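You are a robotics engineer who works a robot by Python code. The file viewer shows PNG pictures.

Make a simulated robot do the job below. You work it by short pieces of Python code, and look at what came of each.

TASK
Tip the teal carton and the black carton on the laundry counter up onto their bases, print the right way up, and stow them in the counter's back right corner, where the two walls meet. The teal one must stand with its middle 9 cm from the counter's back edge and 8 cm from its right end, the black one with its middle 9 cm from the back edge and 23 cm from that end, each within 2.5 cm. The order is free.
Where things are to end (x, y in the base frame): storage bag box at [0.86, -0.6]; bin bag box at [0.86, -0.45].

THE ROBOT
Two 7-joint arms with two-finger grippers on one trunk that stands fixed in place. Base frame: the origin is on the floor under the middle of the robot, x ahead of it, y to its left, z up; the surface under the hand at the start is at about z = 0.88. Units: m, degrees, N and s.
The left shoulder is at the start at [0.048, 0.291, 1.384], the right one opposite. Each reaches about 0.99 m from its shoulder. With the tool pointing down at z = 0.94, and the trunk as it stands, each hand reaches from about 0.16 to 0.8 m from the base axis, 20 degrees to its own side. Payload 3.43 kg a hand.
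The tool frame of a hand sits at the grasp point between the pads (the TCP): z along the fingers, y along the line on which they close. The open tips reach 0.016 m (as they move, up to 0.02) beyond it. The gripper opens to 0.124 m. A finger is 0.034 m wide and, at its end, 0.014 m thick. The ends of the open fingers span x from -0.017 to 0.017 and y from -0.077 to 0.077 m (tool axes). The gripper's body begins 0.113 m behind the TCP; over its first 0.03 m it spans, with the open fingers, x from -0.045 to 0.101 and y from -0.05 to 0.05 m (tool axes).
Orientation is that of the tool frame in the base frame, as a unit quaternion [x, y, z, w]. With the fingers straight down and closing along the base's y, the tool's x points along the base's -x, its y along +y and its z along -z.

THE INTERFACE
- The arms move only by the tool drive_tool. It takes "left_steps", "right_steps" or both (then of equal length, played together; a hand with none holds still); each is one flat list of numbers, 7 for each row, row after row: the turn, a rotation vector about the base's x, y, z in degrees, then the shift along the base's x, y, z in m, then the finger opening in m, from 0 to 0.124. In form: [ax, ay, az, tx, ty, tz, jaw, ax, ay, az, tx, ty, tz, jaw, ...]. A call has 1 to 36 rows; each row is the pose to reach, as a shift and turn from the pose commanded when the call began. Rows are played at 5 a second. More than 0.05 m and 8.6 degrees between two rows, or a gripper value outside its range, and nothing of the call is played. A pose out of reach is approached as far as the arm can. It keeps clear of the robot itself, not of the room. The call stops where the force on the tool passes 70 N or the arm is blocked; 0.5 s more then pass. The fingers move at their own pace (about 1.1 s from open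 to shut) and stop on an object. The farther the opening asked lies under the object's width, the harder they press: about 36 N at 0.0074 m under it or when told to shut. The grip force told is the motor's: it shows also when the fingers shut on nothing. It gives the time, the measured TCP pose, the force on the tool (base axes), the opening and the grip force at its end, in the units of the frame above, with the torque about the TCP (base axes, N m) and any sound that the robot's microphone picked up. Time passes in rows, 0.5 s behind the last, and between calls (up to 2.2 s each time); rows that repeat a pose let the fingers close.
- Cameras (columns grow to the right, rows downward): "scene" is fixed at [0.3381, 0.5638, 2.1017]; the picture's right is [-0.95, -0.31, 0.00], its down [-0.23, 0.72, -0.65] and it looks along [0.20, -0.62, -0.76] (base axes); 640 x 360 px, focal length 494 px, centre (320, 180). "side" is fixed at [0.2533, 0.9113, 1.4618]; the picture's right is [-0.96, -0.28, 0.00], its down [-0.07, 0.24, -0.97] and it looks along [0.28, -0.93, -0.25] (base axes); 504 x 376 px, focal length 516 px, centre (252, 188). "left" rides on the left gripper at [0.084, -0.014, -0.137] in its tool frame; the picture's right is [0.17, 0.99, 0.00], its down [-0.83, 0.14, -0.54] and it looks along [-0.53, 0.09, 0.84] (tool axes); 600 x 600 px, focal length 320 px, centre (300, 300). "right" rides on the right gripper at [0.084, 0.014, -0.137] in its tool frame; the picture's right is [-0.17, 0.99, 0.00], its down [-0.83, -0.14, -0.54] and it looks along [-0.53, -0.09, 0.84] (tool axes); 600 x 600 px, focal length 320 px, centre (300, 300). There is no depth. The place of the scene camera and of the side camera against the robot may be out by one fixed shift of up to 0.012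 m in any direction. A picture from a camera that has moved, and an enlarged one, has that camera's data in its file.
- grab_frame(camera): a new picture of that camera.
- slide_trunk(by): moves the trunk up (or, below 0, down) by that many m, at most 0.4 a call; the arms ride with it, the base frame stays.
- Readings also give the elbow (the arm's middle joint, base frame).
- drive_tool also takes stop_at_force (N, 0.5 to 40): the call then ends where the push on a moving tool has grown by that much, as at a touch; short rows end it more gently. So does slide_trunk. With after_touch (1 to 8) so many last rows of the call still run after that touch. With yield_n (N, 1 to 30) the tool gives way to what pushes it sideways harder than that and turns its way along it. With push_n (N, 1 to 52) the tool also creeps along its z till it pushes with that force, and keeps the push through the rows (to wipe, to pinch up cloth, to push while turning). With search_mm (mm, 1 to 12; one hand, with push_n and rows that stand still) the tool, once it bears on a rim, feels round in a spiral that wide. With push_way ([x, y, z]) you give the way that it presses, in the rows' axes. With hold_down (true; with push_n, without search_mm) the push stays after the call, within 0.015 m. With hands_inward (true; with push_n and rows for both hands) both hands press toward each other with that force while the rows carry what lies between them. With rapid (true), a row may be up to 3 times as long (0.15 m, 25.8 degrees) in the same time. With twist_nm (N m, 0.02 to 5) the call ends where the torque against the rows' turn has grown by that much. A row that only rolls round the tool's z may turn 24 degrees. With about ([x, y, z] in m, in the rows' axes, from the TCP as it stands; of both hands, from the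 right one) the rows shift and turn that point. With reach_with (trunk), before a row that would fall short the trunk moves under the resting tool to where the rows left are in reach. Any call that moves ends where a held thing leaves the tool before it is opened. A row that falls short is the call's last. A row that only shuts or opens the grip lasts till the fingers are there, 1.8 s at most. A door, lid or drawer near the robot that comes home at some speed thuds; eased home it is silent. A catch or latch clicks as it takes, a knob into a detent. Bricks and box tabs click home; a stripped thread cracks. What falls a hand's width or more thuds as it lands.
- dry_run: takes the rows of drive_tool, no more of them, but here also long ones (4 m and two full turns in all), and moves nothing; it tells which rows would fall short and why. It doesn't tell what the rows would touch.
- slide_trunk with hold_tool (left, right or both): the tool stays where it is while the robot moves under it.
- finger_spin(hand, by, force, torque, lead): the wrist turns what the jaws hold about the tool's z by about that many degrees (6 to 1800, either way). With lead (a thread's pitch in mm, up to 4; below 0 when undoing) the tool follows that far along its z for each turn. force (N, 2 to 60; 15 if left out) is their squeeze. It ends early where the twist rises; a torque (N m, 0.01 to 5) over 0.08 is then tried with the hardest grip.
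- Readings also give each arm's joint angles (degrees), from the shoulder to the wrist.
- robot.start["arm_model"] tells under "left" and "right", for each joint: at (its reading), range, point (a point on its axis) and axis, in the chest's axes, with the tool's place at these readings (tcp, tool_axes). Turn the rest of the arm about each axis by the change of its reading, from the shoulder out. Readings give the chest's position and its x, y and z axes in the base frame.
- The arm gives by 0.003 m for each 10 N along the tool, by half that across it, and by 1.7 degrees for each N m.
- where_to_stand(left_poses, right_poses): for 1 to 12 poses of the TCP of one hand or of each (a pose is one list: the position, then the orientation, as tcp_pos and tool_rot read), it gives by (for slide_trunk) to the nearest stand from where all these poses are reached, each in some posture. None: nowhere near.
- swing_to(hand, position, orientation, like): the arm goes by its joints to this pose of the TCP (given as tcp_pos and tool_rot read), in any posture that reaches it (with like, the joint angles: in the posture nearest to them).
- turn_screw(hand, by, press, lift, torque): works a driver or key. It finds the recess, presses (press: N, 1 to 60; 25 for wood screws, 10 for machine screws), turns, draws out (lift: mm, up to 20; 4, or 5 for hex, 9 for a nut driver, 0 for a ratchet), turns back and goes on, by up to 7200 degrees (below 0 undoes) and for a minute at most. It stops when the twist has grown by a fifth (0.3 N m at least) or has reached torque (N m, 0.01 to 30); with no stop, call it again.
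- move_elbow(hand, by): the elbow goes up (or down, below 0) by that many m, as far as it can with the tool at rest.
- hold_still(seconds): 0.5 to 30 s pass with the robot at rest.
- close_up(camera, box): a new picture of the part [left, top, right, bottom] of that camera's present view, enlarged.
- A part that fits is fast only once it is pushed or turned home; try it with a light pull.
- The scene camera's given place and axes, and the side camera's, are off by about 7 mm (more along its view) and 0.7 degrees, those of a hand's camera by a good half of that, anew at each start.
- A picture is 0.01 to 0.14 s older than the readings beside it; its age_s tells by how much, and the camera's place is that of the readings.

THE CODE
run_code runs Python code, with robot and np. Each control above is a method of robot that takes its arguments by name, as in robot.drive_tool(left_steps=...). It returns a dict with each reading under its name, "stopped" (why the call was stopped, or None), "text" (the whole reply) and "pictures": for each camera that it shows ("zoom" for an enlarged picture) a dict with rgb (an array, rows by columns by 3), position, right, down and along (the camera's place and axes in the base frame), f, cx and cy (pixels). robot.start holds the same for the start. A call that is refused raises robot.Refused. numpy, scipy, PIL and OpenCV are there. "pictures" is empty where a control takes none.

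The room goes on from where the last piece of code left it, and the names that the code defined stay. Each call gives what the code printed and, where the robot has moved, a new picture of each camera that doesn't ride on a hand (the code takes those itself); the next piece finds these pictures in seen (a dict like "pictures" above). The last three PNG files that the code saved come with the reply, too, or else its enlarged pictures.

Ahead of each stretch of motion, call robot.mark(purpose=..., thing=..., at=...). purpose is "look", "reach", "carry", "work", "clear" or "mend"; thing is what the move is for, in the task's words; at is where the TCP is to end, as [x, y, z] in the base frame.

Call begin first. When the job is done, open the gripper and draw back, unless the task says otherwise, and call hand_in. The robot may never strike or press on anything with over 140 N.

Request:
begin()

```text
The code runs in /workdir/runs/start0.
time: 0.0
left_tcp_pos: [0.3546, 0.0062, 1.3853]
left_tool_rot: [0.0, 1.0, 0.0, 0.001]
left_wrist_force: [0.0, 0.4, -0.5]
left_ft_torque: [0.04, 0.02, -0.02]
left_finger_gap: 0.1239
left_gripper_force: 0.0
left_joint angles: [157.9, 5.1, -88.8, 101.6, -83.7, 49.3, -170.0]
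left_elbow: [0.3015, 0.2923, 1.6776]
right_tcp_pos: [0.5684, -0.2906, 1.3227]
right_tool_rot: [0.0, 1.0, 0.0, 0.0]
right_wrist_force: [0.3, -0.3, -0.5]
right_ft_torque: [0.01, 0.02, 0.0]
right_finger_gap: 0.124
right_gripper_force: 0.2
right_joint angles: [154.3, 24.8, -125.3, 83.5, -83.6, 41.7, 138.0]
right_elbow: [0.3139, -0.4266, 1.6291]
trunk travel left (down, up): [-0.531, 0.06]
chest position: [0.0296, 0.0007, 1.3903]
chest axes: [[0.9485, 0.0, -0.3169], [0.0, 1.0, 0.0], [0.3169, 0.0, 0.9485]]
at 0 s; pictures: scene, side
```

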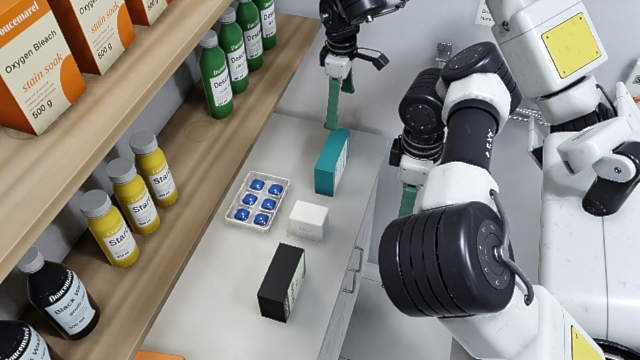

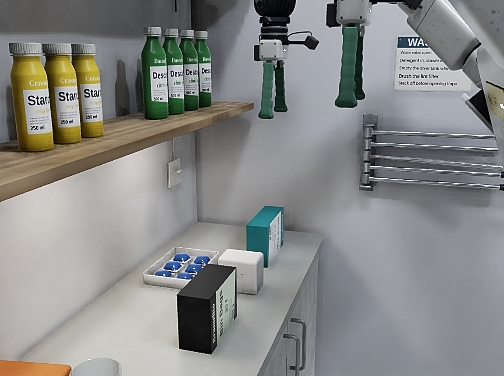

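```python
from PIL import Image
import json
print({k:v for k,v in robot.start.items() if k not in('pictures','text')})
P={}
for c in ['scene','side','left','right']:
    r=robot.grab_frame(camera=c)
    P[c]=r['pictures'][c]
    print(c,{k:v for k,v in P[c].items() if k!='rgb'})
Image.fromarray(P['left']['rgb']).save('l.png');Image.fromarray(P['right']['rgb']).save('r.png')
```

```text
{'stopped': None, 'time': 0.0, 'left_tcp_pos': [0.3546, 0.0062, 1.3853], 'left_tool_rot': [0.0, 1.0, 0.0, 0.001], 'left_wrist_force': [0.0, 0.4, -0.5], 'left_ft_torque': [0.04, 0.02, -0.02], 'left_finger_gap': 0.1239, 'left_gripper_force': 0.0, 'left_joint angles': [157.9, 5.1, -88.8, 101.6, -83.7, 49.3, -170.0], 'left_elbow': [0.3015, 0.2923, 1.6776], 'right_tcp_pos': [0.5684, -0.2906, 1.3227], 'right_tool_rot': [0.0, 1.0, 0.0, 0.0], 'right_wrist_force': [0.3, -0.3, -0.5], 'right_ft_torque': [0.01, 0.02, 0.0], 'right_finger_gap': 0.124, 'right_gripper_force': 0.2, 'right_joint angles': [154.3, 24.8, -125.3, 83.5, -83.6, 41.7, 138.0], 'right_elbow': [0.3139, -0.4266, 1.6291], 'trunk travel left (down, up)': [-0.531, 0.06], 'chest position': [0.0296, 0.0007, 1.3903], 'chest axes': [[0.9485, 0.0, -0.3169], [0.0, 1.0, 0.0], [0.3169, 0.0, 0.9485]], 'arm_model': {'left': {'at': [157.93, 5.14, -88.77, 101.62, -83.65, 49.28, -170.04], 'range': [[-66.0, 170.0], [-23.0, 147.0], [-147.0, 147.0], [2.0, 144.0], [-84.0, 84.0], [-115.0, 115.0], [-172.0, 172.0]], 'point': [[0.02, 0.2161, 0.0], [0.02, 0.291, 0.0], [0.0632, 0.3013, 0.1065], [0.1645, 0.2935, 0.3581], [0.1593, 0.0168, 0.3611], [0.2327, 0.0062, 0.3304], [0.2501, 0.0062, 0.2783]], 'axis': [[0.0, -1.0, 0.0], [-0.9267, 0.0, 0.3758], [-0.3743, -0.0897, -0.923], [0.9272, -0.0214, -0.3739], [-0.3694, 0.1128, -0.9224], [0.1641, 0.9849, 0.0547], [-0.3168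, 0.0001, 0.9485]], 'slides': [False, False, False, False, False, False, False], 'tcp': [0.3103, 0.0062, 0.0981], 'tool_axes': [[-0.9485, 0.0, -0.3168], [0.0, 1.0, -0.0001], [0.3168, -0.0001, -0.9485]]}, 'right': {'at': [154.33, 24.81, -125.3, 83.55, -83.65, 41.67, 137.97], 'range': [[-66.0, 170.0], [-23.0, 147.0], [-147.0, 147.0], [2.0, 144.0], [-84.0, 84.0], [-115.0, 115.0], [-172.0, 172.0]], 'point': [[0.02, -0.216, 0.0], [0.02, -0.291, 0.0], [0.0654, -0.3394, 0.0944], [0.1928, -0.4286, 0.3167], [0.3979, -0.2552, 0.3838], [0.4545, -0.291, 0.3395], [0.4719, -0.291, 0.2873]], 'axis': [[0.0, -1.0, 0.0], [0.9013, 0.0, -0.4332], [0.3933, -0.4195, 0.8181], [-0.6306, 0.5245, 0.5721], [0.3156, -0.5001, 0.8064], [0.635, 0.7428, 0.2122], [0.317, 0.0, -0.9484]], 'slides': [False, False, False, False, False, False, False], 'tcp': [0.5322, -0.291, 0.1071], 'tool_axes': [[-0.9484, -0.0001, -0.317], [-0.0001, 1.0, 0.0], [0.317, 0.0, -0.9484]]}}}
scene {'position': array([0.3381, 0.5638, 2.1017]), 'right': array([-0.9518, -0.3069,  0.    ]), 'down': array([-0.2337,  0.7247, -0.6482]), 'along': array([ 0.1989, -0.6169, -0.7615]), 'f': 494.5, 'cx': 320.0, 'cy': 180.0, 'age_s': 0.055}
side {'position': array([0.2533, 0.9113, 1.4618]), 'right': array([-0.9587, -0.2844,  0.    ]), 'down': array([-0.072 ,  0.2428, -0.9674]), 'along': array([ 0.2752, -0.9274, -0.2532]), 'f': 516.5, 'cx': 252.0, 'cy': 188.0, 'age_s': 0.082}
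left {'position': array([ 0.2708, -0.0084,  1.5225]), 'right': array([-0.1643,  0.9864, -0.001 ]), 'down': array([0.8299, 0.1388, 0.5404]), 'along': array([ 0.5332,  0.088 , -0.8414]), 'f': 319.5, 'cx': 300.0, 'cy': 300.0, 'age_s': 0.042}
right {'position': array([ 0.4844, -0.2774,  1.4604]), 'right': array([0.1653, 0.9863, 0.    ]), 'down': array([ 0.83  , -0.1391,  0.5401]), 'along': array([ 0.5327, -0.0892, -0.8416]), 'f': 319.5, 'cx': 300.0, 'cy': 300.0, 'age_s': 0.044}
at 5 s; pictures: l.png, r.png
```

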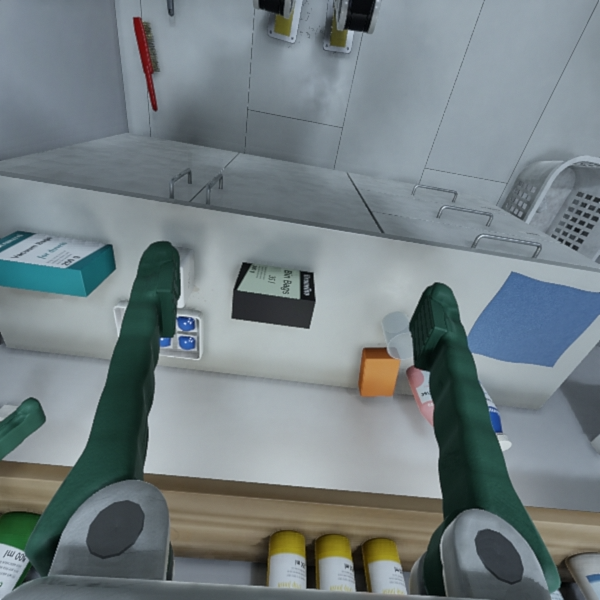

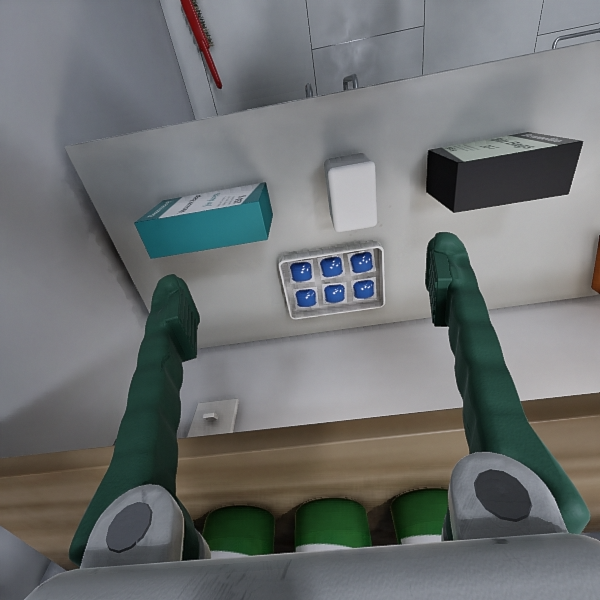

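```python
Z={}
def zoom(cam,box,name):
    r=robot.close_up(camera=cam,box=box)
    p=r['pictures']['zoom']; Z[name]=p
    Image.fromarray(p['rgb']).save(name+'.png')
    print(name,p['rgb'].shape,{k:v for k,v in p.items() if k!='rgb'})
    return p
zoom('right',[120,130,290,300],'r_teal')
zoom('right',[415,85,595,265],'r_black')
zoom('left',[215,235,335,355],'l_black')
```

```text
r_teal (600, 600, 3) {'position': array([ 0.4844, -0.2774,  1.4604]), 'right': array([0.1653, 0.9863, 0.    ]), 'down': array([ 0.83  , -0.139 ,  0.5401]), 'along': array([ 0.5327, -0.0892, -0.8416]), 'f': 1127.7, 'cx': 635.3, 'cy': 600.0, 'age_s': 0.019}
r_black (600, 600, 3) {'position': array([ 0.4844, -0.2774,  1.4604]), 'right': array([0.1652, 0.9863, 0.    ]), 'down': array([ 0.83  , -0.139 ,  0.5401]), 'along': array([ 0.5327, -0.0891, -0.8416]), 'f': 1065.1, 'cx': -383.3, 'cy': 716.7, 'age_s': 0.025}
l_black (600, 600, 3) {'position': array([ 0.2708, -0.0084,  1.5225]), 'right': array([-0.1643,  0.9864, -0.001 ]), 'down': array([0.8299, 0.1388, 0.5404]), 'along': array([ 0.5332,  0.088 , -0.8414]), 'f': 1597.6, 'cx': 425.0, 'cy': 325.0, 'age_s': 0.019}
at 9 s; pictures: r_teal.png, r_black.png, l_black.png
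```

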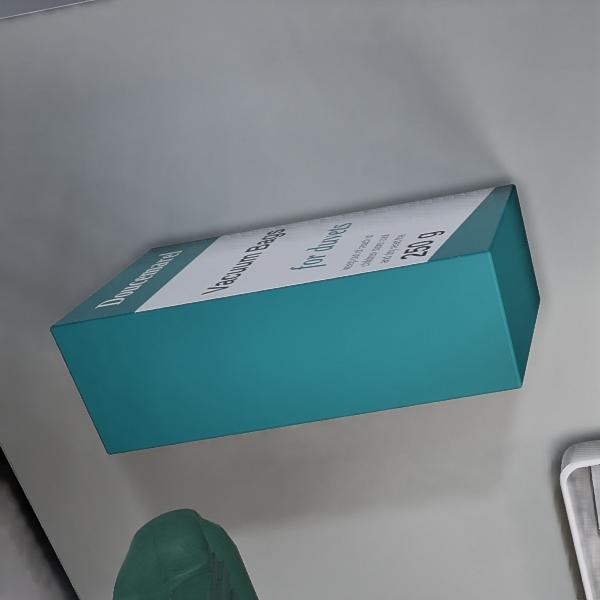

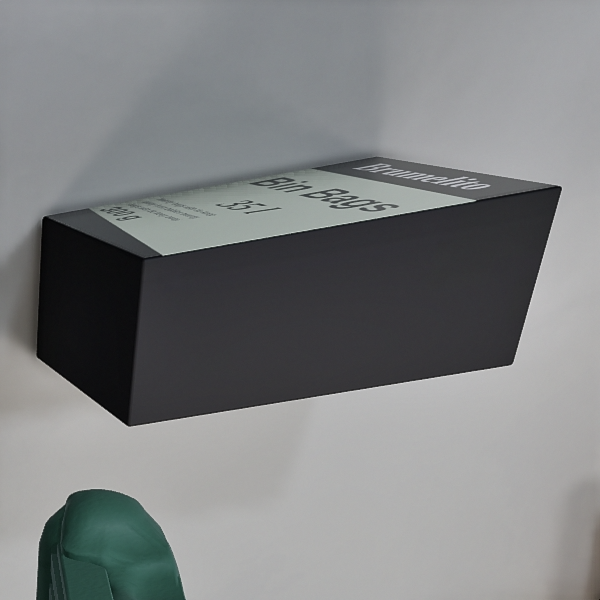

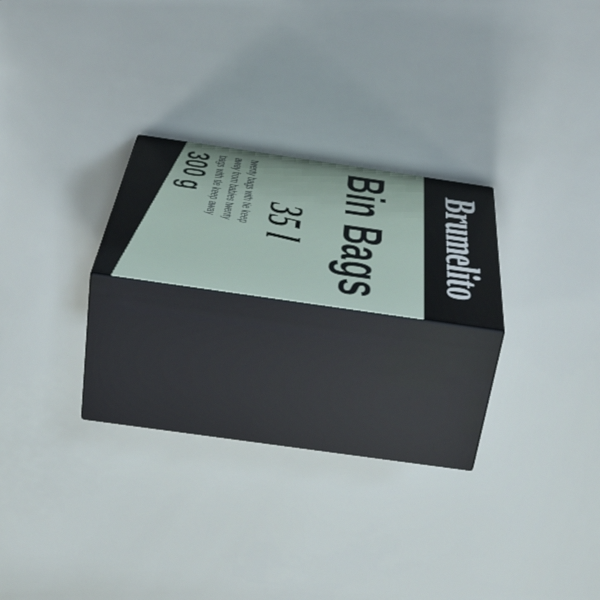

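```python
zoom('left',[0,200,130,330],'l_teal')
zoom('side',[130,190,330,370],'s_all')
zoom('scene',[200,100,420,340],'c_all')
```

```text
l_teal (600, 600, 3) {'position': array([ 0.2708, -0.0084,  1.5225]), 'right': array([-0.1643,  0.9864, -0.001 ]), 'down': array([0.8299, 0.1388, 0.5404]), 'along': array([ 0.5332,  0.088 , -0.8414]), 'f': 1474.7, 'cx': 1384.6, 'cy': 461.5, 'age_s': 0.033}
s_all (376, 504, 3) {'position': array([0.2533, 0.9113, 1.4618]), 'right': array([-0.9587, -0.2844,  0.    ]), 'down': array([-0.072 ,  0.2428, -0.9674]), 'along': array([ 0.2752, -0.9274, -0.2532]), 'f': 1079.0, 'cx': 298.0, 'cy': -4.2, 'age_s': 0.065}
c_all (360, 640, 3) {'position': array([0.3381, 0.5638, 2.1017]), 'right': array([-0.9518, -0.3069,  0.    ]), 'down': array([-0.2337,  0.7247, -0.6482]), 'along': array([ 0.1989, -0.6169, -0.7615]), 'f': 741.8, 'cx': 335.0, 'cy': 120.0, 'age_s': 0.072}
at 11 s; pictures: l_teal.png, s_all.png, c_all.png
```

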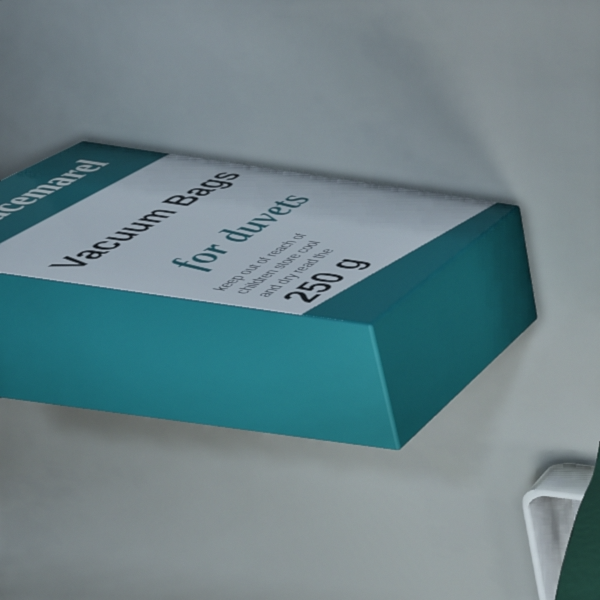

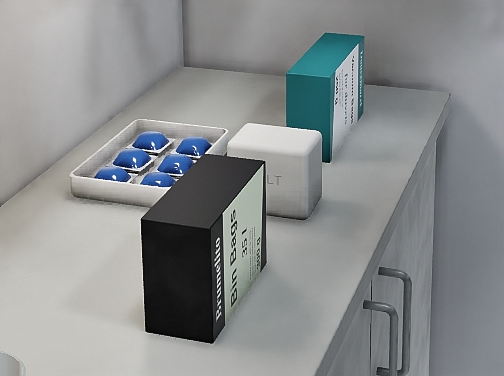

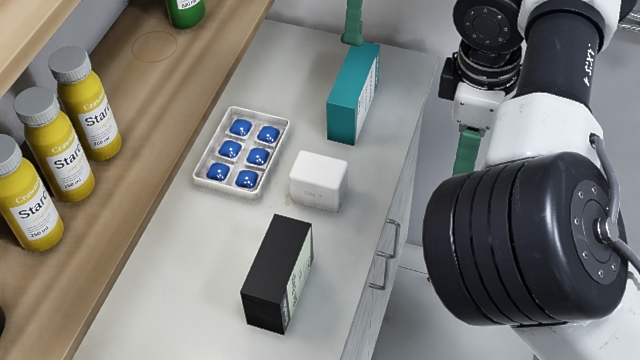

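```python
def ray(p,u,v):
    d=np.array(p['along'])+np.array(p['right'])*(u-p['cx'])/p['f']+np.array(p['down'])*(v-p['cy'])/p['f']
    return np.array(p['position']),d/np.linalg.norm(d)
def onz(p,u,v,z):
    o,d=ray(p,u,v); return o+d*(z-o[2])/d[2]
def tri(*obs):
    A=np.zeros((3,3));b=np.zeros(3)
    rs=[ray(*o) for o in obs]
    for o,d in rs:
        M=np.eye(3)-np.outer(d,d);A+=M;b+=M@o
    x=np.linalg.solve(A,b)
    return x.round(4),[round(float(np.linalg.norm(np.cross(x-o,d))),4) for o,d in rs]
def proj(p,x):
    d=np.array(x)-p['position']; z=d@p['along']
    return np.array([p['cx']+p['f']*(d@p['right'])/z,p['cy']+p['f']*(d@p['down'])/z])
np.set_printoptions(precision=4,suppress=True)
rt,rb,lb,lt,sa,ca=[Z[k] for k in ['r_teal','r_black','l_black','l_teal','s_all','c_all']]
print('teal')
print('top front +y',tri((rt,491,251),(lt,372,324)),tri((rt,491,251),(lt,372,324),(sa,331,77),(ca,355,109)))
print('top back +y',tri((rt,522,387),(lt,399,450)),tri((rt,522,387),(lt,399,450),(sa,287,73),(ca,326,104)))
print('bot front +y',tri((rt,514,184),(lt,520,205)),tri((rt,514,184),(lt,520,205),(sa,331,162),(ca,355,145)))
print('bot back +y',tri((rt,540,302),(lt,537,317)))
print('bot front -y',tri((rt,153,248),(lt,84,141)))
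print('top front -y',tri((rt,50,327),(sa,364,36),(ca,380,44)))
print('top back -y',tri((rt,108,454),(sa,325,33)))
print('black')
print('top front -y',tri((rb,143,259),(lb,91,274)),tri((rb,143,259),(lb,91,274),(sa,265,161),(ca,311,223)))
print('top back -y',tri((rb,130,426),(lb,81,418)),tri((rb,130,426),(lb,81,418),(sa,205,154),(ca,274,214)))
print('top front +y',tri((rb,562,186),(lb,504,331)),tri((rb,562,186),(lb,504,331),(sa,210,228),(ca,281,302)))
print('top back +y',tri((rb,512,364),(lb,472,470)),tri((rb,512,364),(lb,472,470),(sa,140,219),(ca,240,292)))
print('bot front -y',tri((rb,43,216),(lb,137,135)))
print('bot front +y',tri((rb,377,157),(lb,494,187)))
print('bot back -y',onz(rb,37,356,.88))
R,L,S,C=P['right'],P['left'],P['side'],P['scene']
print('counter front right',onz(R,66,147,.88),onz(sa,450,93,.88),onz(ca,438,55,.88))
print('counter back right',onz(sa,183,67,.88),onz(ca,267,19,.88))
print('back edge',onz(R,200,346,.88),onz(R,420,320,.88),onz(R,590,296,.88))
print('right edge',onz(R,145,305,.88))
print('front edge',onz(R,590,43,.88))
```

```text
teal
top front +y (array([ 0.5979, -0.3545,  1.0103]), [0.0002, 0.0002]) (array([ 0.5925, -0.3537,  1.0144]), [0.0044, 0.0031, 0.0079, 0.0018])
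top back +y (array([ 0.6553, -0.3543,  1.0119]), [0.0002, 0.0002]) (array([ 0.6507, -0.3532,  1.0137]), [0.0036, 0.0029, 0.0073, 0.0018])
bot front +y (array([ 0.5987, -0.3562,  0.8906]), [0.0001, 0.0001]) (array([ 0.5922, -0.3555,  0.8974]), [0.005, 0.0044, 0.0083, 0.0034])
bot back +y (array([ 0.6572, -0.3562,  0.8909]), [0.0004, 0.0004])
bot front -y (array([ 0.5974, -0.5397,  0.8951]), [0.0008, 0.0008])
top front -y (array([ 0.5928, -0.5411,  1.0147]), [0.0056, 0.0077, 0.0045])
top back -y (array([ 0.6484, -0.5379,  1.0146]), [0.0059, 0.0059])
black
top front -y (array([ 0.5946, -0.0828,  1.0065]), [0.0014, 0.0014]) (array([ 0.5903, -0.0842,  1.0101]), [0.0024, 0.004, 0.0057, 0.0011])
top back -y (array([ 0.6618, -0.0827,  1.0079]), [0.001, 0.001]) (array([ 0.6576, -0.0835,  1.0101]), [0.0025, 0.0033, 0.006, 0.001])
top front +y (array([0.595 , 0.0754, 1.0044]), [0.0018, 0.0018]) (array([0.5898, 0.0716, 1.0094]), [0.0029, 0.0048, 0.0042, 0.0027])
top back +y (array([0.6633, 0.0754, 1.0045]), [0.0019, 0.0019]) (array([0.6588, 0.0729, 1.0081]), [0.0023, 0.004, 0.0035, 0.0009])
bot front -y (array([ 0.5941, -0.0833,  0.8896]), [0.0012, 0.0012])
bot front +y (array([0.5955, 0.0758, 0.8847]), [0.0017, 0.0017])
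bot back -y [ 0.6639 -0.0807  0.88  ]
counter front right [ 0.4919 -0.6704  0.88  ] [ 0.4818 -0.7051  0.88  ] [ 0.4893 -0.6896  0.88  ]
counter back right [ 0.9371 -0.7056  0.88  ] [ 0.9151 -0.6837  0.88  ]
back edge [ 0.9407 -0.595   0.88  ] [ 0.9491 -0.0816  0.88  ] [0.9444 0.2752 0.88  ]
right edge [ 0.8087 -0.6744  0.88  ]
front edge [0.4913 0.1401 0.88  ]
at 11 s; pictures: none, as the robot has not moved
```

```python
zoom('side',[130,70,330,240],'s_shelf')
zoom('scene',[220,0,420,140],'c_shelf')
zoom('side',[230,0,430,150],'s_hand')
```

```text
s_shelf (376, 504, 3) {'position': array([0.2533, 0.9113, 1.4618]), 'right': array([-0.9587, -0.2844,  0.    ]), 'down': array([-0.072 ,  0.2428, -0.9674]), 'along': array([ 0.2752, -0.9274, -0.2532]), 'f': 1142.4, 'cx': 300.7, 'cy': 261.0, 'age_s': 0.056}
c_shelf (360, 640, 3) {'position': array([0.3381, 0.5638, 2.1017]), 'right': array([-0.9518, -0.3069,  0.    ]), 'down': array([-0.2337,  0.7247, -0.6482]), 'along': array([ 0.1989, -0.6169, -0.7615]), 'f': 1271.7, 'cx': 320.0, 'cy': 462.9, 'age_s': 0.037}
s_hand (376, 504, 3) {'position': array([0.2533, 0.9113, 1.4618]), 'right': array([-0.9587, -0.2844,  0.    ]), 'down': array([-0.072 ,  0.2428, -0.9674]), 'along': array([ 0.2752, -0.9274, -0.2532]), 'f': 1294.8, 'cx': 56.5, 'cy': 471.3, 'age_s': 0.087}
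at 15 s; pictures: s_shelf.png, c_shelf.png, s_hand.png
```

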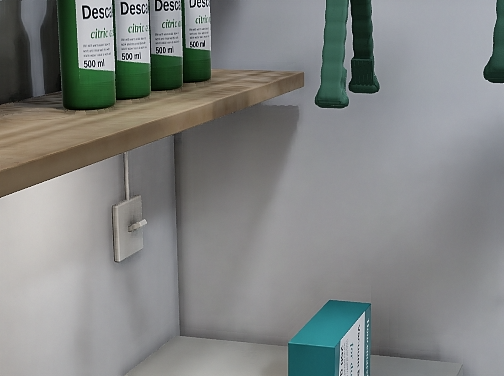

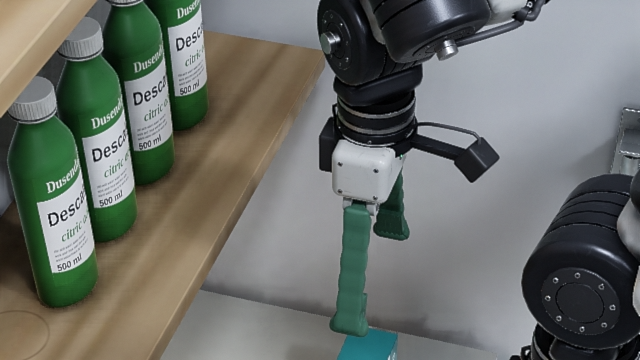

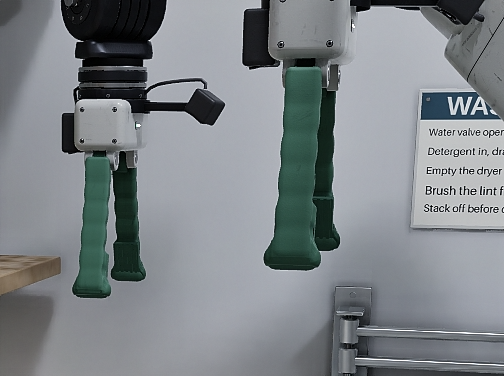

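```python
ss,cs,sh=Z['s_shelf'],Z['c_shelf'],Z['s_hand']
def onp(p,u,v,ax,val):
    o,d=ray(p,u,v); return o+d*(val-o[ax])/d[ax]
print('shelf corner top',onp(ss,304,72,1,-0.68),'bottom',onp(ss,304,87,1,-0.68), tri((ss,304,72),(cs,326,50)))
print('shelf back bottom',onp(ss,174,134,1,-0.68))
for z in (1.30,1.32,1.34):
    print(z,onz(R,300,445,z),onz(R,300,424,z),onz(L,300,500,z),onz(L,300,484,z),onz(cs,150,355,z), onz(S,0,182,z))
print('switch',tri((ss,143,223),(R,209,417)), onp(R,238,399,0,.95),onp(R,196,403,0,.95),onp(ss,118,262,0,.95),onp(ss,142,196,0,.95))
print('rack',onp(S,365,115,1,-0.68),onp(S,365,190,1,-0.68),onp(S,500,187,1,-0.65))
print('salt',tri((R,376,228),(ca,289,176)),[onz(R,u,v,.965) for u,v in[(329,168),(375,162),(377,226),(334,231)]])
print('tray',[onz(R,u,v,.91) for u,v in[(278,253),(383,241),(384,306),(291,319)]])
print('fingertip check',proj(sh,[.5684,-.2906+.07,1.3227-.016]),proj(sh,[.5684,-.2906-.07,1.3227-.016]),proj(cs,[.5684,-.2906+.07,1.3227-.016]))
print('wall corner',tri((S,197,221),(C,274,112)))
```

```text
shelf corner top [ 0.7205 -0.68    1.3087] bottom [ 0.7205 -0.68    1.2873] (array([ 0.7211, -0.6631,  1.3104]), [0.0053, 0.0053])
shelf back bottom [ 0.925  -0.68    1.2106]
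1.3 [ 0.7289 -0.3184  1.3   ] [ 0.7014 -0.3137  1.3   ] [0.7363 0.0689 1.3   ] [0.6951 0.0621 1.3   ] [ 0.7307 -0.1594  1.3   ] [0.7507 0.382  1.3   ]
1.32 [ 0.6984 -0.3133  1.32  ] [ 0.6743 -0.3092  1.32  ] [0.6945 0.062  1.32  ] [0.657  0.0557 1.32  ] [ 0.7209 -0.1414  1.32  ] [0.6892 0.4475 1.32  ]
1.34 [ 0.668  -0.3081  1.34  ] [ 0.6473 -0.3047  1.34  ] [0.6527 0.055  1.34  ] [0.6189 0.0494 1.34  ] [ 0.7111 -0.1234  1.34  ] [0.6277 0.5129 1.34  ]
switch (array([ 0.902 , -0.5017,  1.1157]), [0.0033, 0.0033]) [ 0.95   -0.4763  1.0461] [ 0.95   -0.5613  1.0441] [ 0.95   -0.5224  1.0487] [ 0.95   -0.6117  1.1271]
rack [ 0.3708 -0.68    1.2808] [ 0.3582 -0.68    1.0482] [-0.018  -0.65    1.0932]
salt (array([ 0.6736, -0.1891,  0.9798]), [0.0027, 0.0027]) [array([ 0.5797, -0.2505,  0.965 ]), array([ 0.5826, -0.1841,  0.965 ]), array([ 0.6793, -0.1848,  0.965 ]), array([ 0.6762, -0.2537,  0.965 ])]
tray [array([ 0.723 , -0.3591,  0.91  ]), array([ 0.7314, -0.1647,  0.91  ]), array([ 0.8761, -0.1665,  0.91  ]), array([ 0.877 , -0.3626,  0.91  ])]
fingertip check [ 78.3342 308.8939] [115.651 291.333] [344.1242 343.0714]
wall corner (array([ 0.9146, -0.6657,  0.8986]), [0.0049, 0.0049])
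at 15 s; pictures: none, as the robot has not moved
```

```python
from scipy.spatial.transform import Rotation as Rot, Slerp
from scipy.optimize import least_squares
AM=robot.start['arm_model']['right']
q0=np.array(AM['at']);rng=np.array(AM['range']);pts=np.array(AM['point']);axs=np.array(AM['axis']);axs/=np.linalg.norm(axs,axis=1)[:,None]
chest=(np.array(robot.start['chest position']),np.array(robot.start['chest axes']).T)
def fk(q,ch=None):
    cp,cR=ch or chest
    Rm=np.eye(3);t=np.zeros(3);J=[];A=[]
    for i in range(7):
        J.append(cp+cR@(Rm@pts[i]+t));A.append(cR@Rm@axs[i])
        Ri=Rot.from_rotvec(axs[i]*np.radians(q[i]-q0[i])).as_matrix()
        t=Rm@(pts[i]-Ri@pts[i])+t;Rm=Rm@Ri
    return cp+cR@(Rm@np.array(AM['tcp'])+t),cR@Rm@np.array(AM['tool_axes']).T,np.array(J),np.array(A)
p,Rm,J,A=fk(q0);print(p,Rm,J,A,sep='\n')
def frame(z,y):
    z=np.array(z,float);z/=np.linalg.norm(z);y=np.array(y,float);y-=z*(y@z);y/=np.linalg.norm(y)
    return np.column_stack([np.cross(y,z),y,z])
def iks(p,Rt,ch=None,n=40,seed=0):
    rs=np.random.RandomState(seed);out=[]
    for k in range(n):
        qi=rs.uniform(rng[:,0],rng[:,1])
        f=lambda q:(lambda a:np.r_[a[0]-p,0.2*Rot.from_matrix(a[1]@Rt.T).as_rotvec()])(fk(q,ch))
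        s=least_squares(f,qi,bounds=(rng[:,0],rng[:,1]),max_nfev=60)
        if s.cost<1e-7: out.append(s.x)
    return out
def Rg_teal(phi): s,c=np.sin(np.radians(phi)),np.cos(np.radians(phi)); return frame([0,s,-c],[-1,0,0])
def Rg_black(phi): s,c=np.sin(np.radians(phi)),np.cos(np.radians(phi)); return frame([0,-s,-c],[1,0,0])
def Rplace(phi,yaw): s,c=np.sin(np.radians(phi)),np.cos(np.radians(phi)); return Rot.from_euler('z',yaw,degrees=True).as_matrix()@frame([c,0,-s],[0,-1,0])
print(Rg_teal(20)[:,0],Rg_black(20)[:,0],Rplace(20,-15)[:,0])
for name,p,Rt in [('gt',[.627,-.46,.965],Rg_teal(20)),('pt',[.835,-.593,.99],Rplace(20,-15)),('gb',[.628,.005,.965],Rg_black(20)),('pb',[.835,-.45,.975],Rplace(20,-5))]:
    print(name)
    so=iks(np.array(p),Rt,n=16)
    for q in sorted(so,key=lambda q:q[2]): print('  ',q.round(0),fk(q)[2][3].round(3),fk(q)[2][4].round(3))
zoom('right',[100,220,500,620-20],'r_f')
zoom('left',[100,200,500,600],'l_f')
```

```text
[ 0.5683 -0.2903  1.3232]
[[-1.     -0.0001  0.0001]
 [-0.0001  1.      0.    ]
 [-0.0001  0.     -1.    ]]
[[ 0.0486 -0.2153  1.384 ]
 [ 0.0486 -0.2903  1.384 ]
 [ 0.1215 -0.3387  1.4591]
 [ 0.3128 -0.4279  1.6296]
 [ 0.5286 -0.2545  1.6282]
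 [ 0.5683 -0.2903  1.5683]
 [ 0.5682 -0.2903  1.5133]]
[[ 0.     -1.      0.    ]
 [ 0.7176  0.     -0.6965]
 [ 0.6323 -0.4195  0.6513]
 [-0.4168  0.5245  0.7425]
 [ 0.5549 -0.5001  0.6649]
 [ 0.6695  0.7428  0.    ]
 [ 0.0001  0.     -1.    ]]
[-0.     -0.9397 -0.342 ] [ 0.      0.9397 -0.342 ] [ 0.3304 -0.0885  0.9397]
gt
   [ 105.   42. -111.   50.  -66.   32.   12.] [ 0.354 -0.525  1.355] [ 0.618 -0.528  1.273]
   [ 103.   42. -105.   48.  -70.   29.    9.] [ 0.354 -0.524  1.346] [ 0.621 -0.532  1.274]
   [ 97.  41. -88.  41. -80.  18.   0.] [ 0.356 -0.516  1.324] [ 0.627 -0.546  1.276]
   [ 96.  40. -83.  39. -82.  15.  -2.] [ 0.357 -0.513  1.318] [ 0.628 -0.551  1.275]
   [ 95.  40. -79.  38. -84.  12.  -4.] [ 0.358 -0.511  1.314] [ 0.628 -0.555  1.275]
   [ 95.  40. -79.  37. -84.  12.  -4.] [ 0.358 -0.511  1.314] [ 0.628 -0.555  1.275]
   [114.  17. 146.  50.  66.  32. 112.] [ 0.412 -0.421  1.394] [ 0.587 -0.582  1.253]
   [115.  17. 147.  51.  65.  33. 111.] [ 0.411 -0.422  1.397] [ 0.586 -0.582  1.253]
pt
   [ 101.   38. -147.   54.   13.  -29.  -43.] [ 0.356 -0.515  1.319] [ 0.551 -0.544  1.125]
   [  93.   44. -123.   54.   13.  -25.  -63.] [ 0.329 -0.538  1.288] [ 0.544 -0.546  1.114]
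   [  83.   46. -101.   54.   11.  -22.  -79.] [ 0.307 -0.547  1.256] [ 0.539 -0.545  1.105]
   [  66.   44.  -62.   54.    6.  -19. -106.] [ 0.278 -0.538  1.196] [ 0.535 -0.539  1.093]
   [  61.   41.  -48.   54.    4.  -18. -116.] [ 0.27  -0.526  1.174] [ 0.534 -0.536  1.089]
   [  56.   37.  -32.   54.    1.  -18. -129.] [ 0.265 -0.507  1.149] [ 0.533 -0.532  1.085]
   [  53.   32.  -18.   54.   -2.  -18. -142.] [ 0.264 -0.484  1.128] [ 0.533 -0.528  1.082]
   [ 68.  -2.  67.  54. -13. -30. 129.] [ 0.349 -0.305  1.142] [ 0.549 -0.484  1.074]
   [ 90.  -3. 115.  54.  -6. -37.  75.] [ 0.411 -0.298  1.25 ] [ 0.571 -0.474  1.107]
gb
   [  72.  -22.  -38.   39.   10. -107.  118.] [ 0.344 -0.126  1.198] [0.56  0.047 1.186]
   [  72.  -22.  -36.   40.    3. -107.  124.] [ 0.345 -0.128  1.197] [0.564 0.041 1.188]
   [  72.  -22.  -34.   40.   -1. -107.  127.] [ 0.346 -0.129  1.197] [0.567 0.037 1.189]
   [  72.  -22.  -32.   39.  -10. -107.  134.] [ 0.347 -0.13   1.199] [0.573 0.031 1.192]
   [  75.  -23.  -25.   33.  -31. -105.  152.] [ 0.357 -0.128  1.218] [0.592 0.017 1.199]
pb
   [ 102.   33. -146.   64.   18.  -34.  -51.] [ 0.375 -0.487  1.321] [ 0.55  -0.46   1.109]
   [  87.   42. -111.   64.   16.  -28.  -79.] [ 0.33  -0.524  1.261] [ 0.539 -0.461  1.09 ]
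   [  61.   39.  -59.   64.    8.  -22. -115.] [ 0.276 -0.513  1.165] [ 0.529 -0.451  1.072]
   [  50.   28.  -25.   65.   -0.  -21. -142.] [ 0.253 -0.459  1.103] [ 0.526 -0.441  1.063]
   [  48.   24.  -16.   65.   -3.  -21. -150.] [ 0.25  -0.437  1.089] [ 0.526 -0.438  1.061]
   [  47.   13.    4.   64.   -8.  -23. -170.] [ 0.253 -0.378  1.069] [ 0.525 -0.429  1.055]
   [ 49.   3.  23.  64. -13. -25. 172.] [ 0.268 -0.321  1.067] [ 0.527 -0.418  1.052]
   [104.  -5. 146.  65.   2. -46.  34.] [ 0.431 -0.277  1.329] [ 0.573 -0.394  1.123]
r_f (600, 600, 3) {'position': array([ 0.4844, -0.2775,  1.4604]), 'right': array([0.1653, 0.9863, 0.    ]), 'down': array([ 0.83  , -0.1391,  0.5401]), 'along': array([ 0.5327, -0.0892, -0.8416]), 'f': 479.3, 'cx': 300.0, 'cy': 150.0, 'age_s': 0.04}
l_f (600, 600, 3) {'position': array([ 0.2708, -0.0084,  1.5225]), 'right': array([-0.1643,  0.9864, -0.001 ]), 'down': array([0.8299, 0.1388, 0.5404]), 'along': array([ 0.5332,  0.088 , -0.8414]), 'f': 479.3, 'cx': 300.0, 'cy': 150.0, 'age_s': 0.034}
at 18 s; pictures: r_f.png, l_f.png
```

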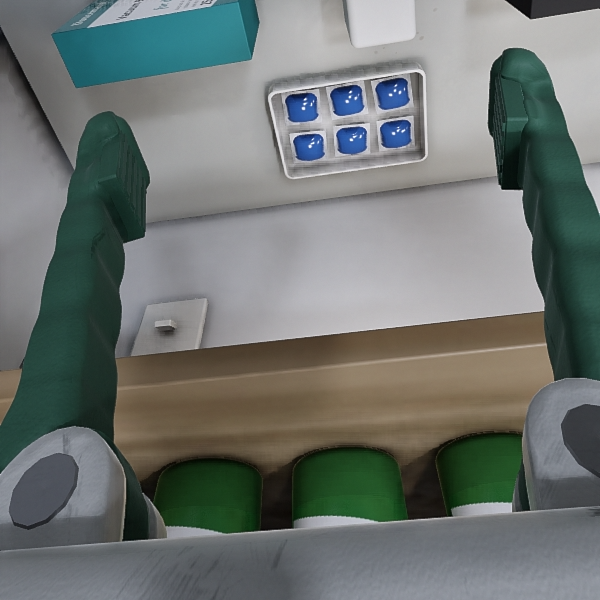

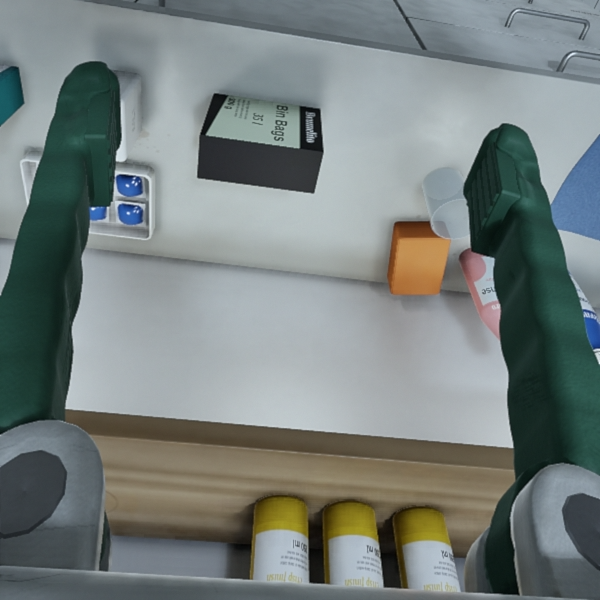

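```python
import cv2
def draw(p,name,polys=(),ptsl=(),scale=2):
    im=cv2.resize(np.ascontiguousarray(p['rgb']),None,fx=scale,fy=scale,interpolation=cv2.INTER_CUBIC)
    for pl,col in polys:
        uv=np.array([proj(p,x) for x in pl])*scale
        cv2.polylines(im,[uv.round().astype(np.int32)],False,col,1,cv2.LINE_AA)
    for x,col in ptsl:
        cv2.circle(im,tuple(int(round(a)) for a in proj(p,x)*scale),3,col,-1)
    Image.fromarray(im).save(name)
w=zoom('scene',[290,0,430,80],'c_wrist')
p,Rm,J,A=fk(q0)
def circ(c,a,r):
    u=np.cross(a,[0.3,0.2,1]);u/=np.linalg.norm(u);v=np.cross(a,u)
    return [c+r*(u*np.cos(t)+v*np.sin(t)) for t in np.linspace(0,2*np.pi,40)]
pl=[(circ(J[5]+A[5]*.04,A[5],.04),(255,0,0)),(circ(J[4]-A[4]*.04,A[4],.04),(0,255,0))]
pp=[(J[5]+A[5]*s,(255,0,0)) for s in (0,.02,.04,.06,.08)]+[(J[4]-A[4]*s,(0,255,0)) for s in (0,.02,.04,.06,.08)]
draw(w,'w1.png',pl,pp)
w2=zoom('scene',[360,30,560,200],'c_wristL')
w3=zoom('side',[0,60,260,220],'s_shelf2')
draw(w,'w1.png',pl,pp)
```

```text
c_wrist (360, 640, 3) {'position': array([0.3381, 0.5638, 2.1017]), 'right': array([-0.9518, -0.3069,  0.    ]), 'down': array([-0.2337,  0.7247, -0.6482]), 'along': array([ 0.1989, -0.6169, -0.7615]), 'f': 2225.5, 'cx': 140.0, 'cy': 810.0, 'age_s': 0.049}
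c_wristL (360, 640, 3) {'position': array([0.3381, 0.5638, 2.1017]), 'right': array([-0.9518, -0.3069,  0.    ]), 'down': array([-0.2337,  0.7247, -0.6482]), 'along': array([ 0.1989, -0.6169, -0.7615]), 'f': 1047.3, 'cx': 23.5, 'cy': 317.6, 'age_s': 0.053}
s_shelf2 (376, 504, 3) {'position': array([0.2533, 0.9113, 1.4618]), 'right': array([-0.9587, -0.2844,  0.    ]), 'down': array([-0.072 ,  0.2428, -0.9674]), 'along': array([ 0.2752, -0.9274, -0.2532]), 'f': 1001.3, 'cx': 488.5, 'cy': 281.0, 'age_s': 0.068}
at 23 s; pictures: c_wristL.png, s_shelf2.png, w1.png
```

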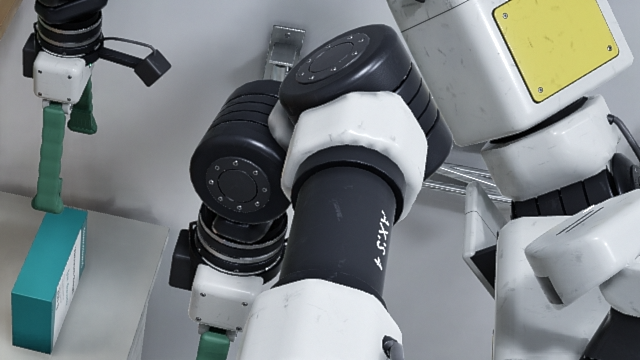

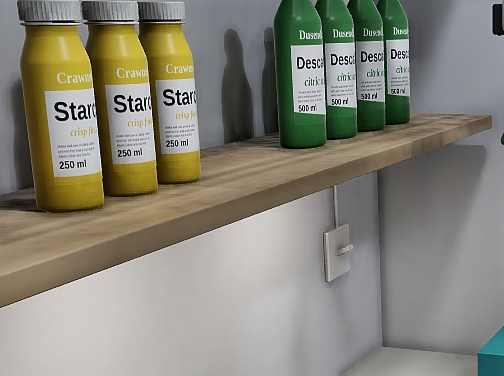

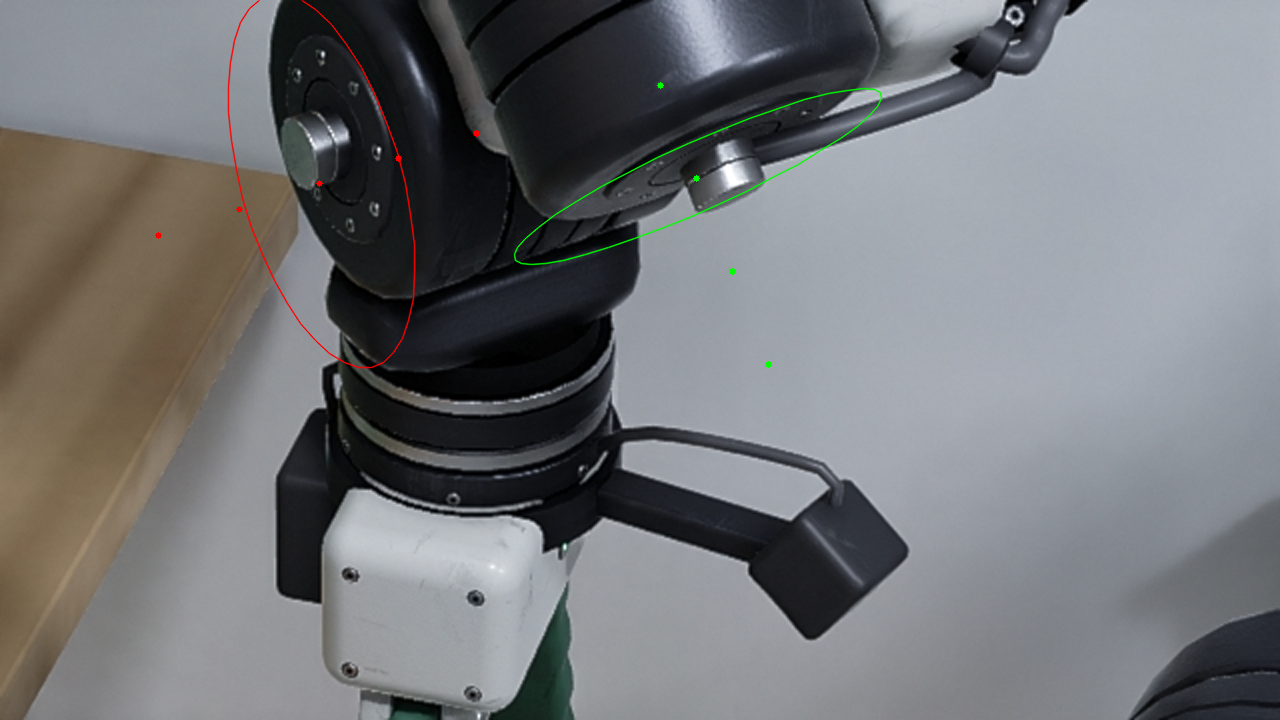

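```python
cur={'p':np.array(robot.start['right_tcp_pos']),'R':Rot.from_quat(robot.start['right_tool_rot']).as_matrix(),'j':0.124}
def rows_of(poses,c=None):
    c=c or cur;out=[]
    for p,Rt,j in poses:
        out+=list(Rot.from_matrix(Rt@c['R'].T).as_rotvec(degrees=True))+list(np.array(p)-c['p'])+[j]
    return [float(a) for a in out]
def mid(Ra,Rb,t): return Slerp([0,1],Rot.from_matrix([Ra,Rb]))(t).as_matrix()
Gt,Pt=Rg_teal(15),Rplace(15,-10)
Gb,Pb=Rg_black(5),Rplace(5,-5)
poses=[([.627,-.48,1.045],Gt,.11),([.627,-.458,.957],Gt,.11),([.62,-.458,1.01],Gt,.11),([.66,-.5,1.04],mid(Gt,Pt,.5),.11),([.72,-.57,1.02],Pt,.11),([.845,-.597,.985],Pt,.11),([.72,-.575,1.02],Pt,.11),
([.66,-.3,1.09],mid(Pt,Gb,.5),.11),([.628,.01,1.05],Gb,.11),([.628,.01,.957],Gb,.11),([.62,.0,1.06],Gb,.11),([.66,-.25,1.12],mid(Gb,Pb,.5),.11),([.72,-.44,1.05],Pb,.11),([.845,-.45,.975],Pb,.11)]
r=robot.dry_run(right_steps=rows_of(poses));print(r)
r=robot.dry_run(right_steps=rows_of(poses[:2]));print(r)
for name,p,Rt in [('gb0',[.628,.01,.957],Rg_black(0)),('gb5',[.628,.01,.957],Rg_black(5)),('gb10',[.628,.01,.957],Rg_black(10))]:
    print(name)
    so=iks(np.array(p),Rt,n=24)
    for q in sorted(so,key=lambda q:q[2]): print('  ',q.round(0),fk(q)[2][3].round(3),fk(q)[2][4].round(3))
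```

```text
{'stopped': None, 'text': "right hand would fall short: row 8, 9, 10, 11, 12, 13, 14 (row 8: the arm would meet the robot's body; short by 0.166 m and 176.0 degrees; another posture of the arm reaches the last pose; with reach_with the robot looks for a place from which the rows are in reach)", 'right hand would fall short': "row 8, 9, 10, 11, 12, 13, 14 (row 8: the arm would meet the robot's body; short by 0.166 m and 176.0 degrees; another posture of the arm reaches the last pose; with reach_with the robot looks for a place from which the rows are in reach)", 'pictures': {}}
{'stopped': None, 'text': 'every row is in reach', 'every row is in reach': '', 'pictures': {}}
gb0
   [ 117.  -19. -147.   52.  -41.   39.  -95.] [ 0.408 -0.151  1.408] [0.578 0.014 1.265]
   [ 110.  -16. -131.   44.  -60.   30. -113.] [ 0.411 -0.158  1.374] [0.591 0.025 1.272]
   [ 103.  -17. -110.   30.  -76.   13. -131.] [ 0.405 -0.15   1.338] [0.615 0.022 1.28 ]
   [ 100.  -18. -100.   24.  -80.    4. -137.] [ 0.401 -0.143  1.328] [0.624 0.014 1.282]
   [  99.  -19.  -92.   19.  -82.   -4. -142.] [ 0.398 -0.137  1.324] [0.631 0.006 1.282]
   [  99.  -19.  -92.   19.  -82.   -4. -143.] [ 0.398 -0.136  1.324] [0.632 0.006 1.282]
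   [  69.  -23.  -32.   44.   60. -104.   68.] [ 0.335 -0.127  1.182] [0.556 0.04  1.183]
   [  63.  -19.  -28.   56.   28. -105.   95.] [ 0.321 -0.149  1.15 ] [0.551 0.003 1.181]
   [  62.  -19.  -24.   58.   15. -105.  106.] [ 0.318 -0.152  1.144] [ 0.553 -0.011  1.181]
   [  68.  -21.   -3.   47.  -54. -104.  161.] [ 0.34  -0.149  1.174] [ 0.603 -0.064  1.182]
   [  68.  -21.   -2.   45.  -57. -104.  164.] [ 0.343 -0.15   1.178] [ 0.607 -0.065  1.183]
gb5
   [ 111.  -23. -142.   39.  -58.   39. -109.] [ 0.396 -0.122  1.372] [0.58  0.053 1.262]
   [ 111.  -23. -142.   39.  -58.   39. -109.] [ 0.396 -0.122  1.372] [0.58  0.053 1.262]
   [ 110.  -23. -142.   39.  -58.   38. -109.] [ 0.396 -0.122  1.371] [0.581 0.053 1.262]
   [ 110.  -23. -141.   38.  -60.   38. -111.] [ 0.395 -0.121  1.368] [0.582 0.054 1.263]
   [ 108.  -23. -138.   34.  -64.   35. -115.] [ 0.394 -0.12   1.36 ] [0.585 0.056 1.265]
   [  95.  -22.  -41.    3.  -74.  -58. -168.] [ 0.392 -0.124  1.325] [ 0.642 -0.031  1.249]
   [  92.  -21.  -36.    8.  -75.  -65. -168.] [ 0.395 -0.137  1.31 ] [ 0.644 -0.036  1.242]
   [  70.  -23.  -36.   42.   53. -104.   76.] [ 0.336 -0.124  1.187] [0.552 0.049 1.18 ]
   [  67.  -20.  -34.   49.   35. -105.   92.] [ 0.331 -0.141  1.167] [0.551 0.027 1.18 ]
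   [  65.  -19.  -30.   53.   20. -105.  104.] [ 0.327 -0.147  1.158] [0.553 0.011 1.182]
   [  65.  -19.  -29.   54.   16. -105.  107.] [ 0.326 -0.148  1.156] [0.554 0.006 1.182]
   [  71.  -21.   -8.   41.  -55. -104.  166.] [ 0.352 -0.148  1.192] [ 0.609 -0.046  1.189]
gb10
   [  68.  -20.  -35.   47.   24. -106.  103.] [ 0.334 -0.138  1.173] [0.553 0.032 1.18 ]
   [  67.  -20.  -34.   48.   20. -106.  107.] [ 0.334 -0.14   1.171] [0.554 0.027 1.181]
   [  67.  -20.  -25.   50.   -8. -106.  129.] [ 0.333 -0.145  1.167] [0.568 0.001 1.185]
   [  71.  -21.  -14.   40.  -44. -104.  159.] [ 0.35  -0.142  1.194] [ 0.6   -0.022  1.191]
   [  77.  -21.  -13.   31.  -57. -101.  172.] [ 0.367 -0.143  1.222] [ 0.617 -0.027  1.197]
at 26 s; pictures: scene, side
```

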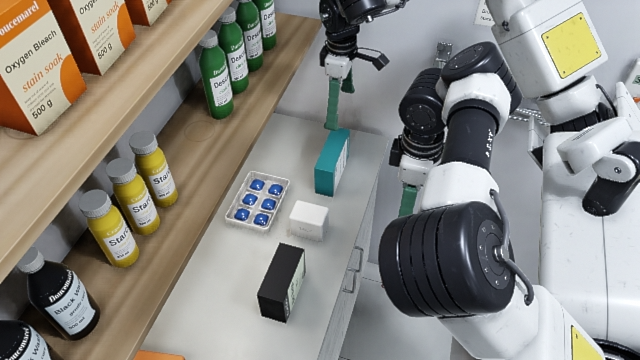

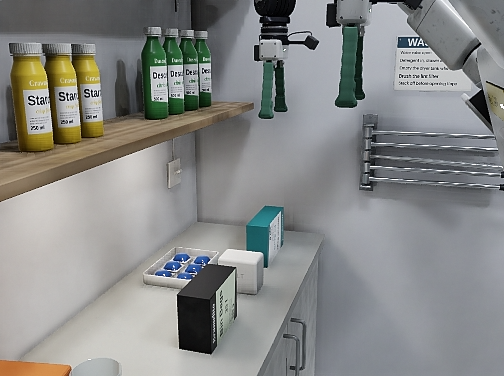

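```python
def rows_of(poses,c=None):
    c=c or cur;out=[];prev=np.zeros(3)
    for p,Rt,j in poses:
        v=Rot.from_matrix(Rt@c['R'].T).as_rotvec(degrees=True);n=np.linalg.norm(v)
        if n>1e-6:
            v=min([v*(1+k*360/n) for k in(-1,0,1)],key=lambda w:np.linalg.norm(w-prev))
        prev=v
        out+=list(v)+list(np.array(p)-c['p'])+[j]
    return [float(a) for a in out]
for ph in (0,5):
    Gb,Pb=Rg_black(ph),Rplace(ph,-5)
    poses=[([.627,-.48,1.045],Gt,.11),([.627,-.458,.957],Gt,.11),([.62,-.458,1.01],Gt,.11),([.66,-.5,1.04],mid(Gt,Pt,.5),.11),([.72,-.57,1.02],Pt,.11),([.845,-.597,.985],Pt,.11),([.72,-.575,1.02],Pt,.11),
    ([.68,-.45,1.07],mid(Pt,Gb,.25),.11),([.66,-.3,1.07],mid(Pt,Gb,.5),.11),([.64,-.15,1.06],mid(Pt,Gb,.75),.11),([.628,.01,1.04],Gb,.11),([.628,.01,.957],Gb,.11),([.62,.0,1.04],Gb,.11),([.64,-.12,1.10],mid(Gb,Pb,.25),.11),([.66,-.25,1.12],mid(Gb,Pb,.5),.11),([.68,-.35,1.10],mid(Gb,Pb,.75),.11),([.72,-.44,1.05],Pb,.11),([.845,-.45,.975],Pb,.11)]
    print(ph,robot.dry_run(right_steps=rows_of(poses))['text'])
```

```text
0 right hand would fall short: row 11, 12 (row 11: the arm would meet the robot's body; short by 0.022 m and 4.0 degrees; another posture of the arm reaches the last pose; with reach_with the robot looks for a place from which the rows are in reach)
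5 right hand would fall short: row 11, 12, 13, 14 (row 11: the arm would meet the robot's body; short by 0.042 m and 12.0 degrees; another posture of the arm reaches the last pose; with reach_with the robot looks for a place from which the rows are in reach)
at 29 s; pictures: scene, side
```

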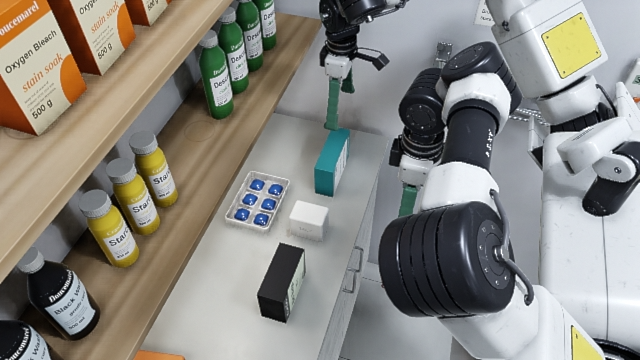

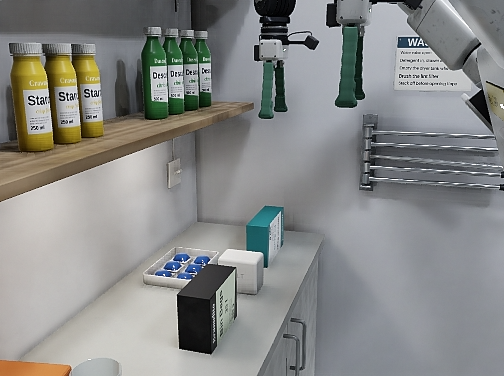

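```python
def seq(ph,yg=.01,zg=.957):
    Gb,Pb=Rg_black(ph),Rplace(ph,-5)
    return [([.627,-.48,1.045],Gt,.11),([.627,-.458,.957],Gt,.11),([.62,-.458,1.01],Gt,.11),([.66,-.5,1.04],mid(Gt,Pt,.5),.11),([.72,-.57,1.02],Pt,.11),([.845,-.597,.985],Pt,.11),([.72,-.575,1.02],Pt,.11),
    ([.68,-.45,1.07],mid(Pt,Gb,.25),.11),([.66,-.3,1.07],mid(Pt,Gb,.5),.11),([.64,-.15,1.06],mid(Pt,Gb,.75),.11),([.628,yg,1.04],Gb,.11),([.628,yg,zg],Gb,.11)]
s=seq(0)
print('A',robot.dry_run(right_steps=rows_of(s))['text'])
print('B',robot.dry_run(right_steps=rows_of(s),left_steps=[0,0,0,0.1,0.25,0,.124]*len(s))['text'])
print('C',robot.dry_run(right_steps=rows_of(seq(0,-.005)))['text'])
print('D',robot.dry_run(right_steps=rows_of(seq(0,-.02)))['text'])
def pq(p,Rt): return [float(a) for a in list(p)+list(Rot.from_matrix(Rt).as_quat())]
for ph in (0,10,20,30):
    print(ph,robot.where_to_stand(right_poses=[pq([.628,.01,.957],Rg_black(ph)),pq([.628,.01,1.04],Rg_black(ph)),pq([.845,-.45,.975],Rplace(ph,-5))])['text'])
```

```text
A right hand would fall short: row 11, 12 (row 11: the arm would meet the robot's body; short by 0.022 m and 4.0 degrees; the last pose is in reach with the trunk moved by -0.05 m; with reach_with the robot looks for a place from which the rows are in reach)
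B left hand would fall short: row 1, 2, 3, 4, 5, 6, 7, 8, 9, 10, 11, 12 (row 1: joint 1, 7 at its end (1 is at the shoulder); short by 0.185 m and 0.0 degrees; another posture of the arm reaches the last pose; with reach_with the robot looks for a place from which the rows are in reach)
right hand would fall short: row 11, 12 (row 11: the arm would meet the robot's body; short by 0.022 m and 4.0 degrees; the last pose is in reach with the trunk moved by -0.05 m; with reach_with the robot looks for a place from which the rows are in reach)
C right hand would fall short: row 11 (row 11: the arm would meet the robot's body; short by 0.012 m and 3.0 degrees; the last pose is in reach with the trunk moved by -0.05 m; with reach_with the robot looks for a place from which the rows are in reach)
D right hand would fall short: row 11 (row 11: the arm would meet the robot's body; short by 0.003 m and 1.0 degrees; another posture of the arm reaches the last pose; with reach_with the robot looks for a place from which the rows are in reach)
0 by: None
10 by: None
20 by: None
30 by: None
at 35 s; pictures: scene, side
```

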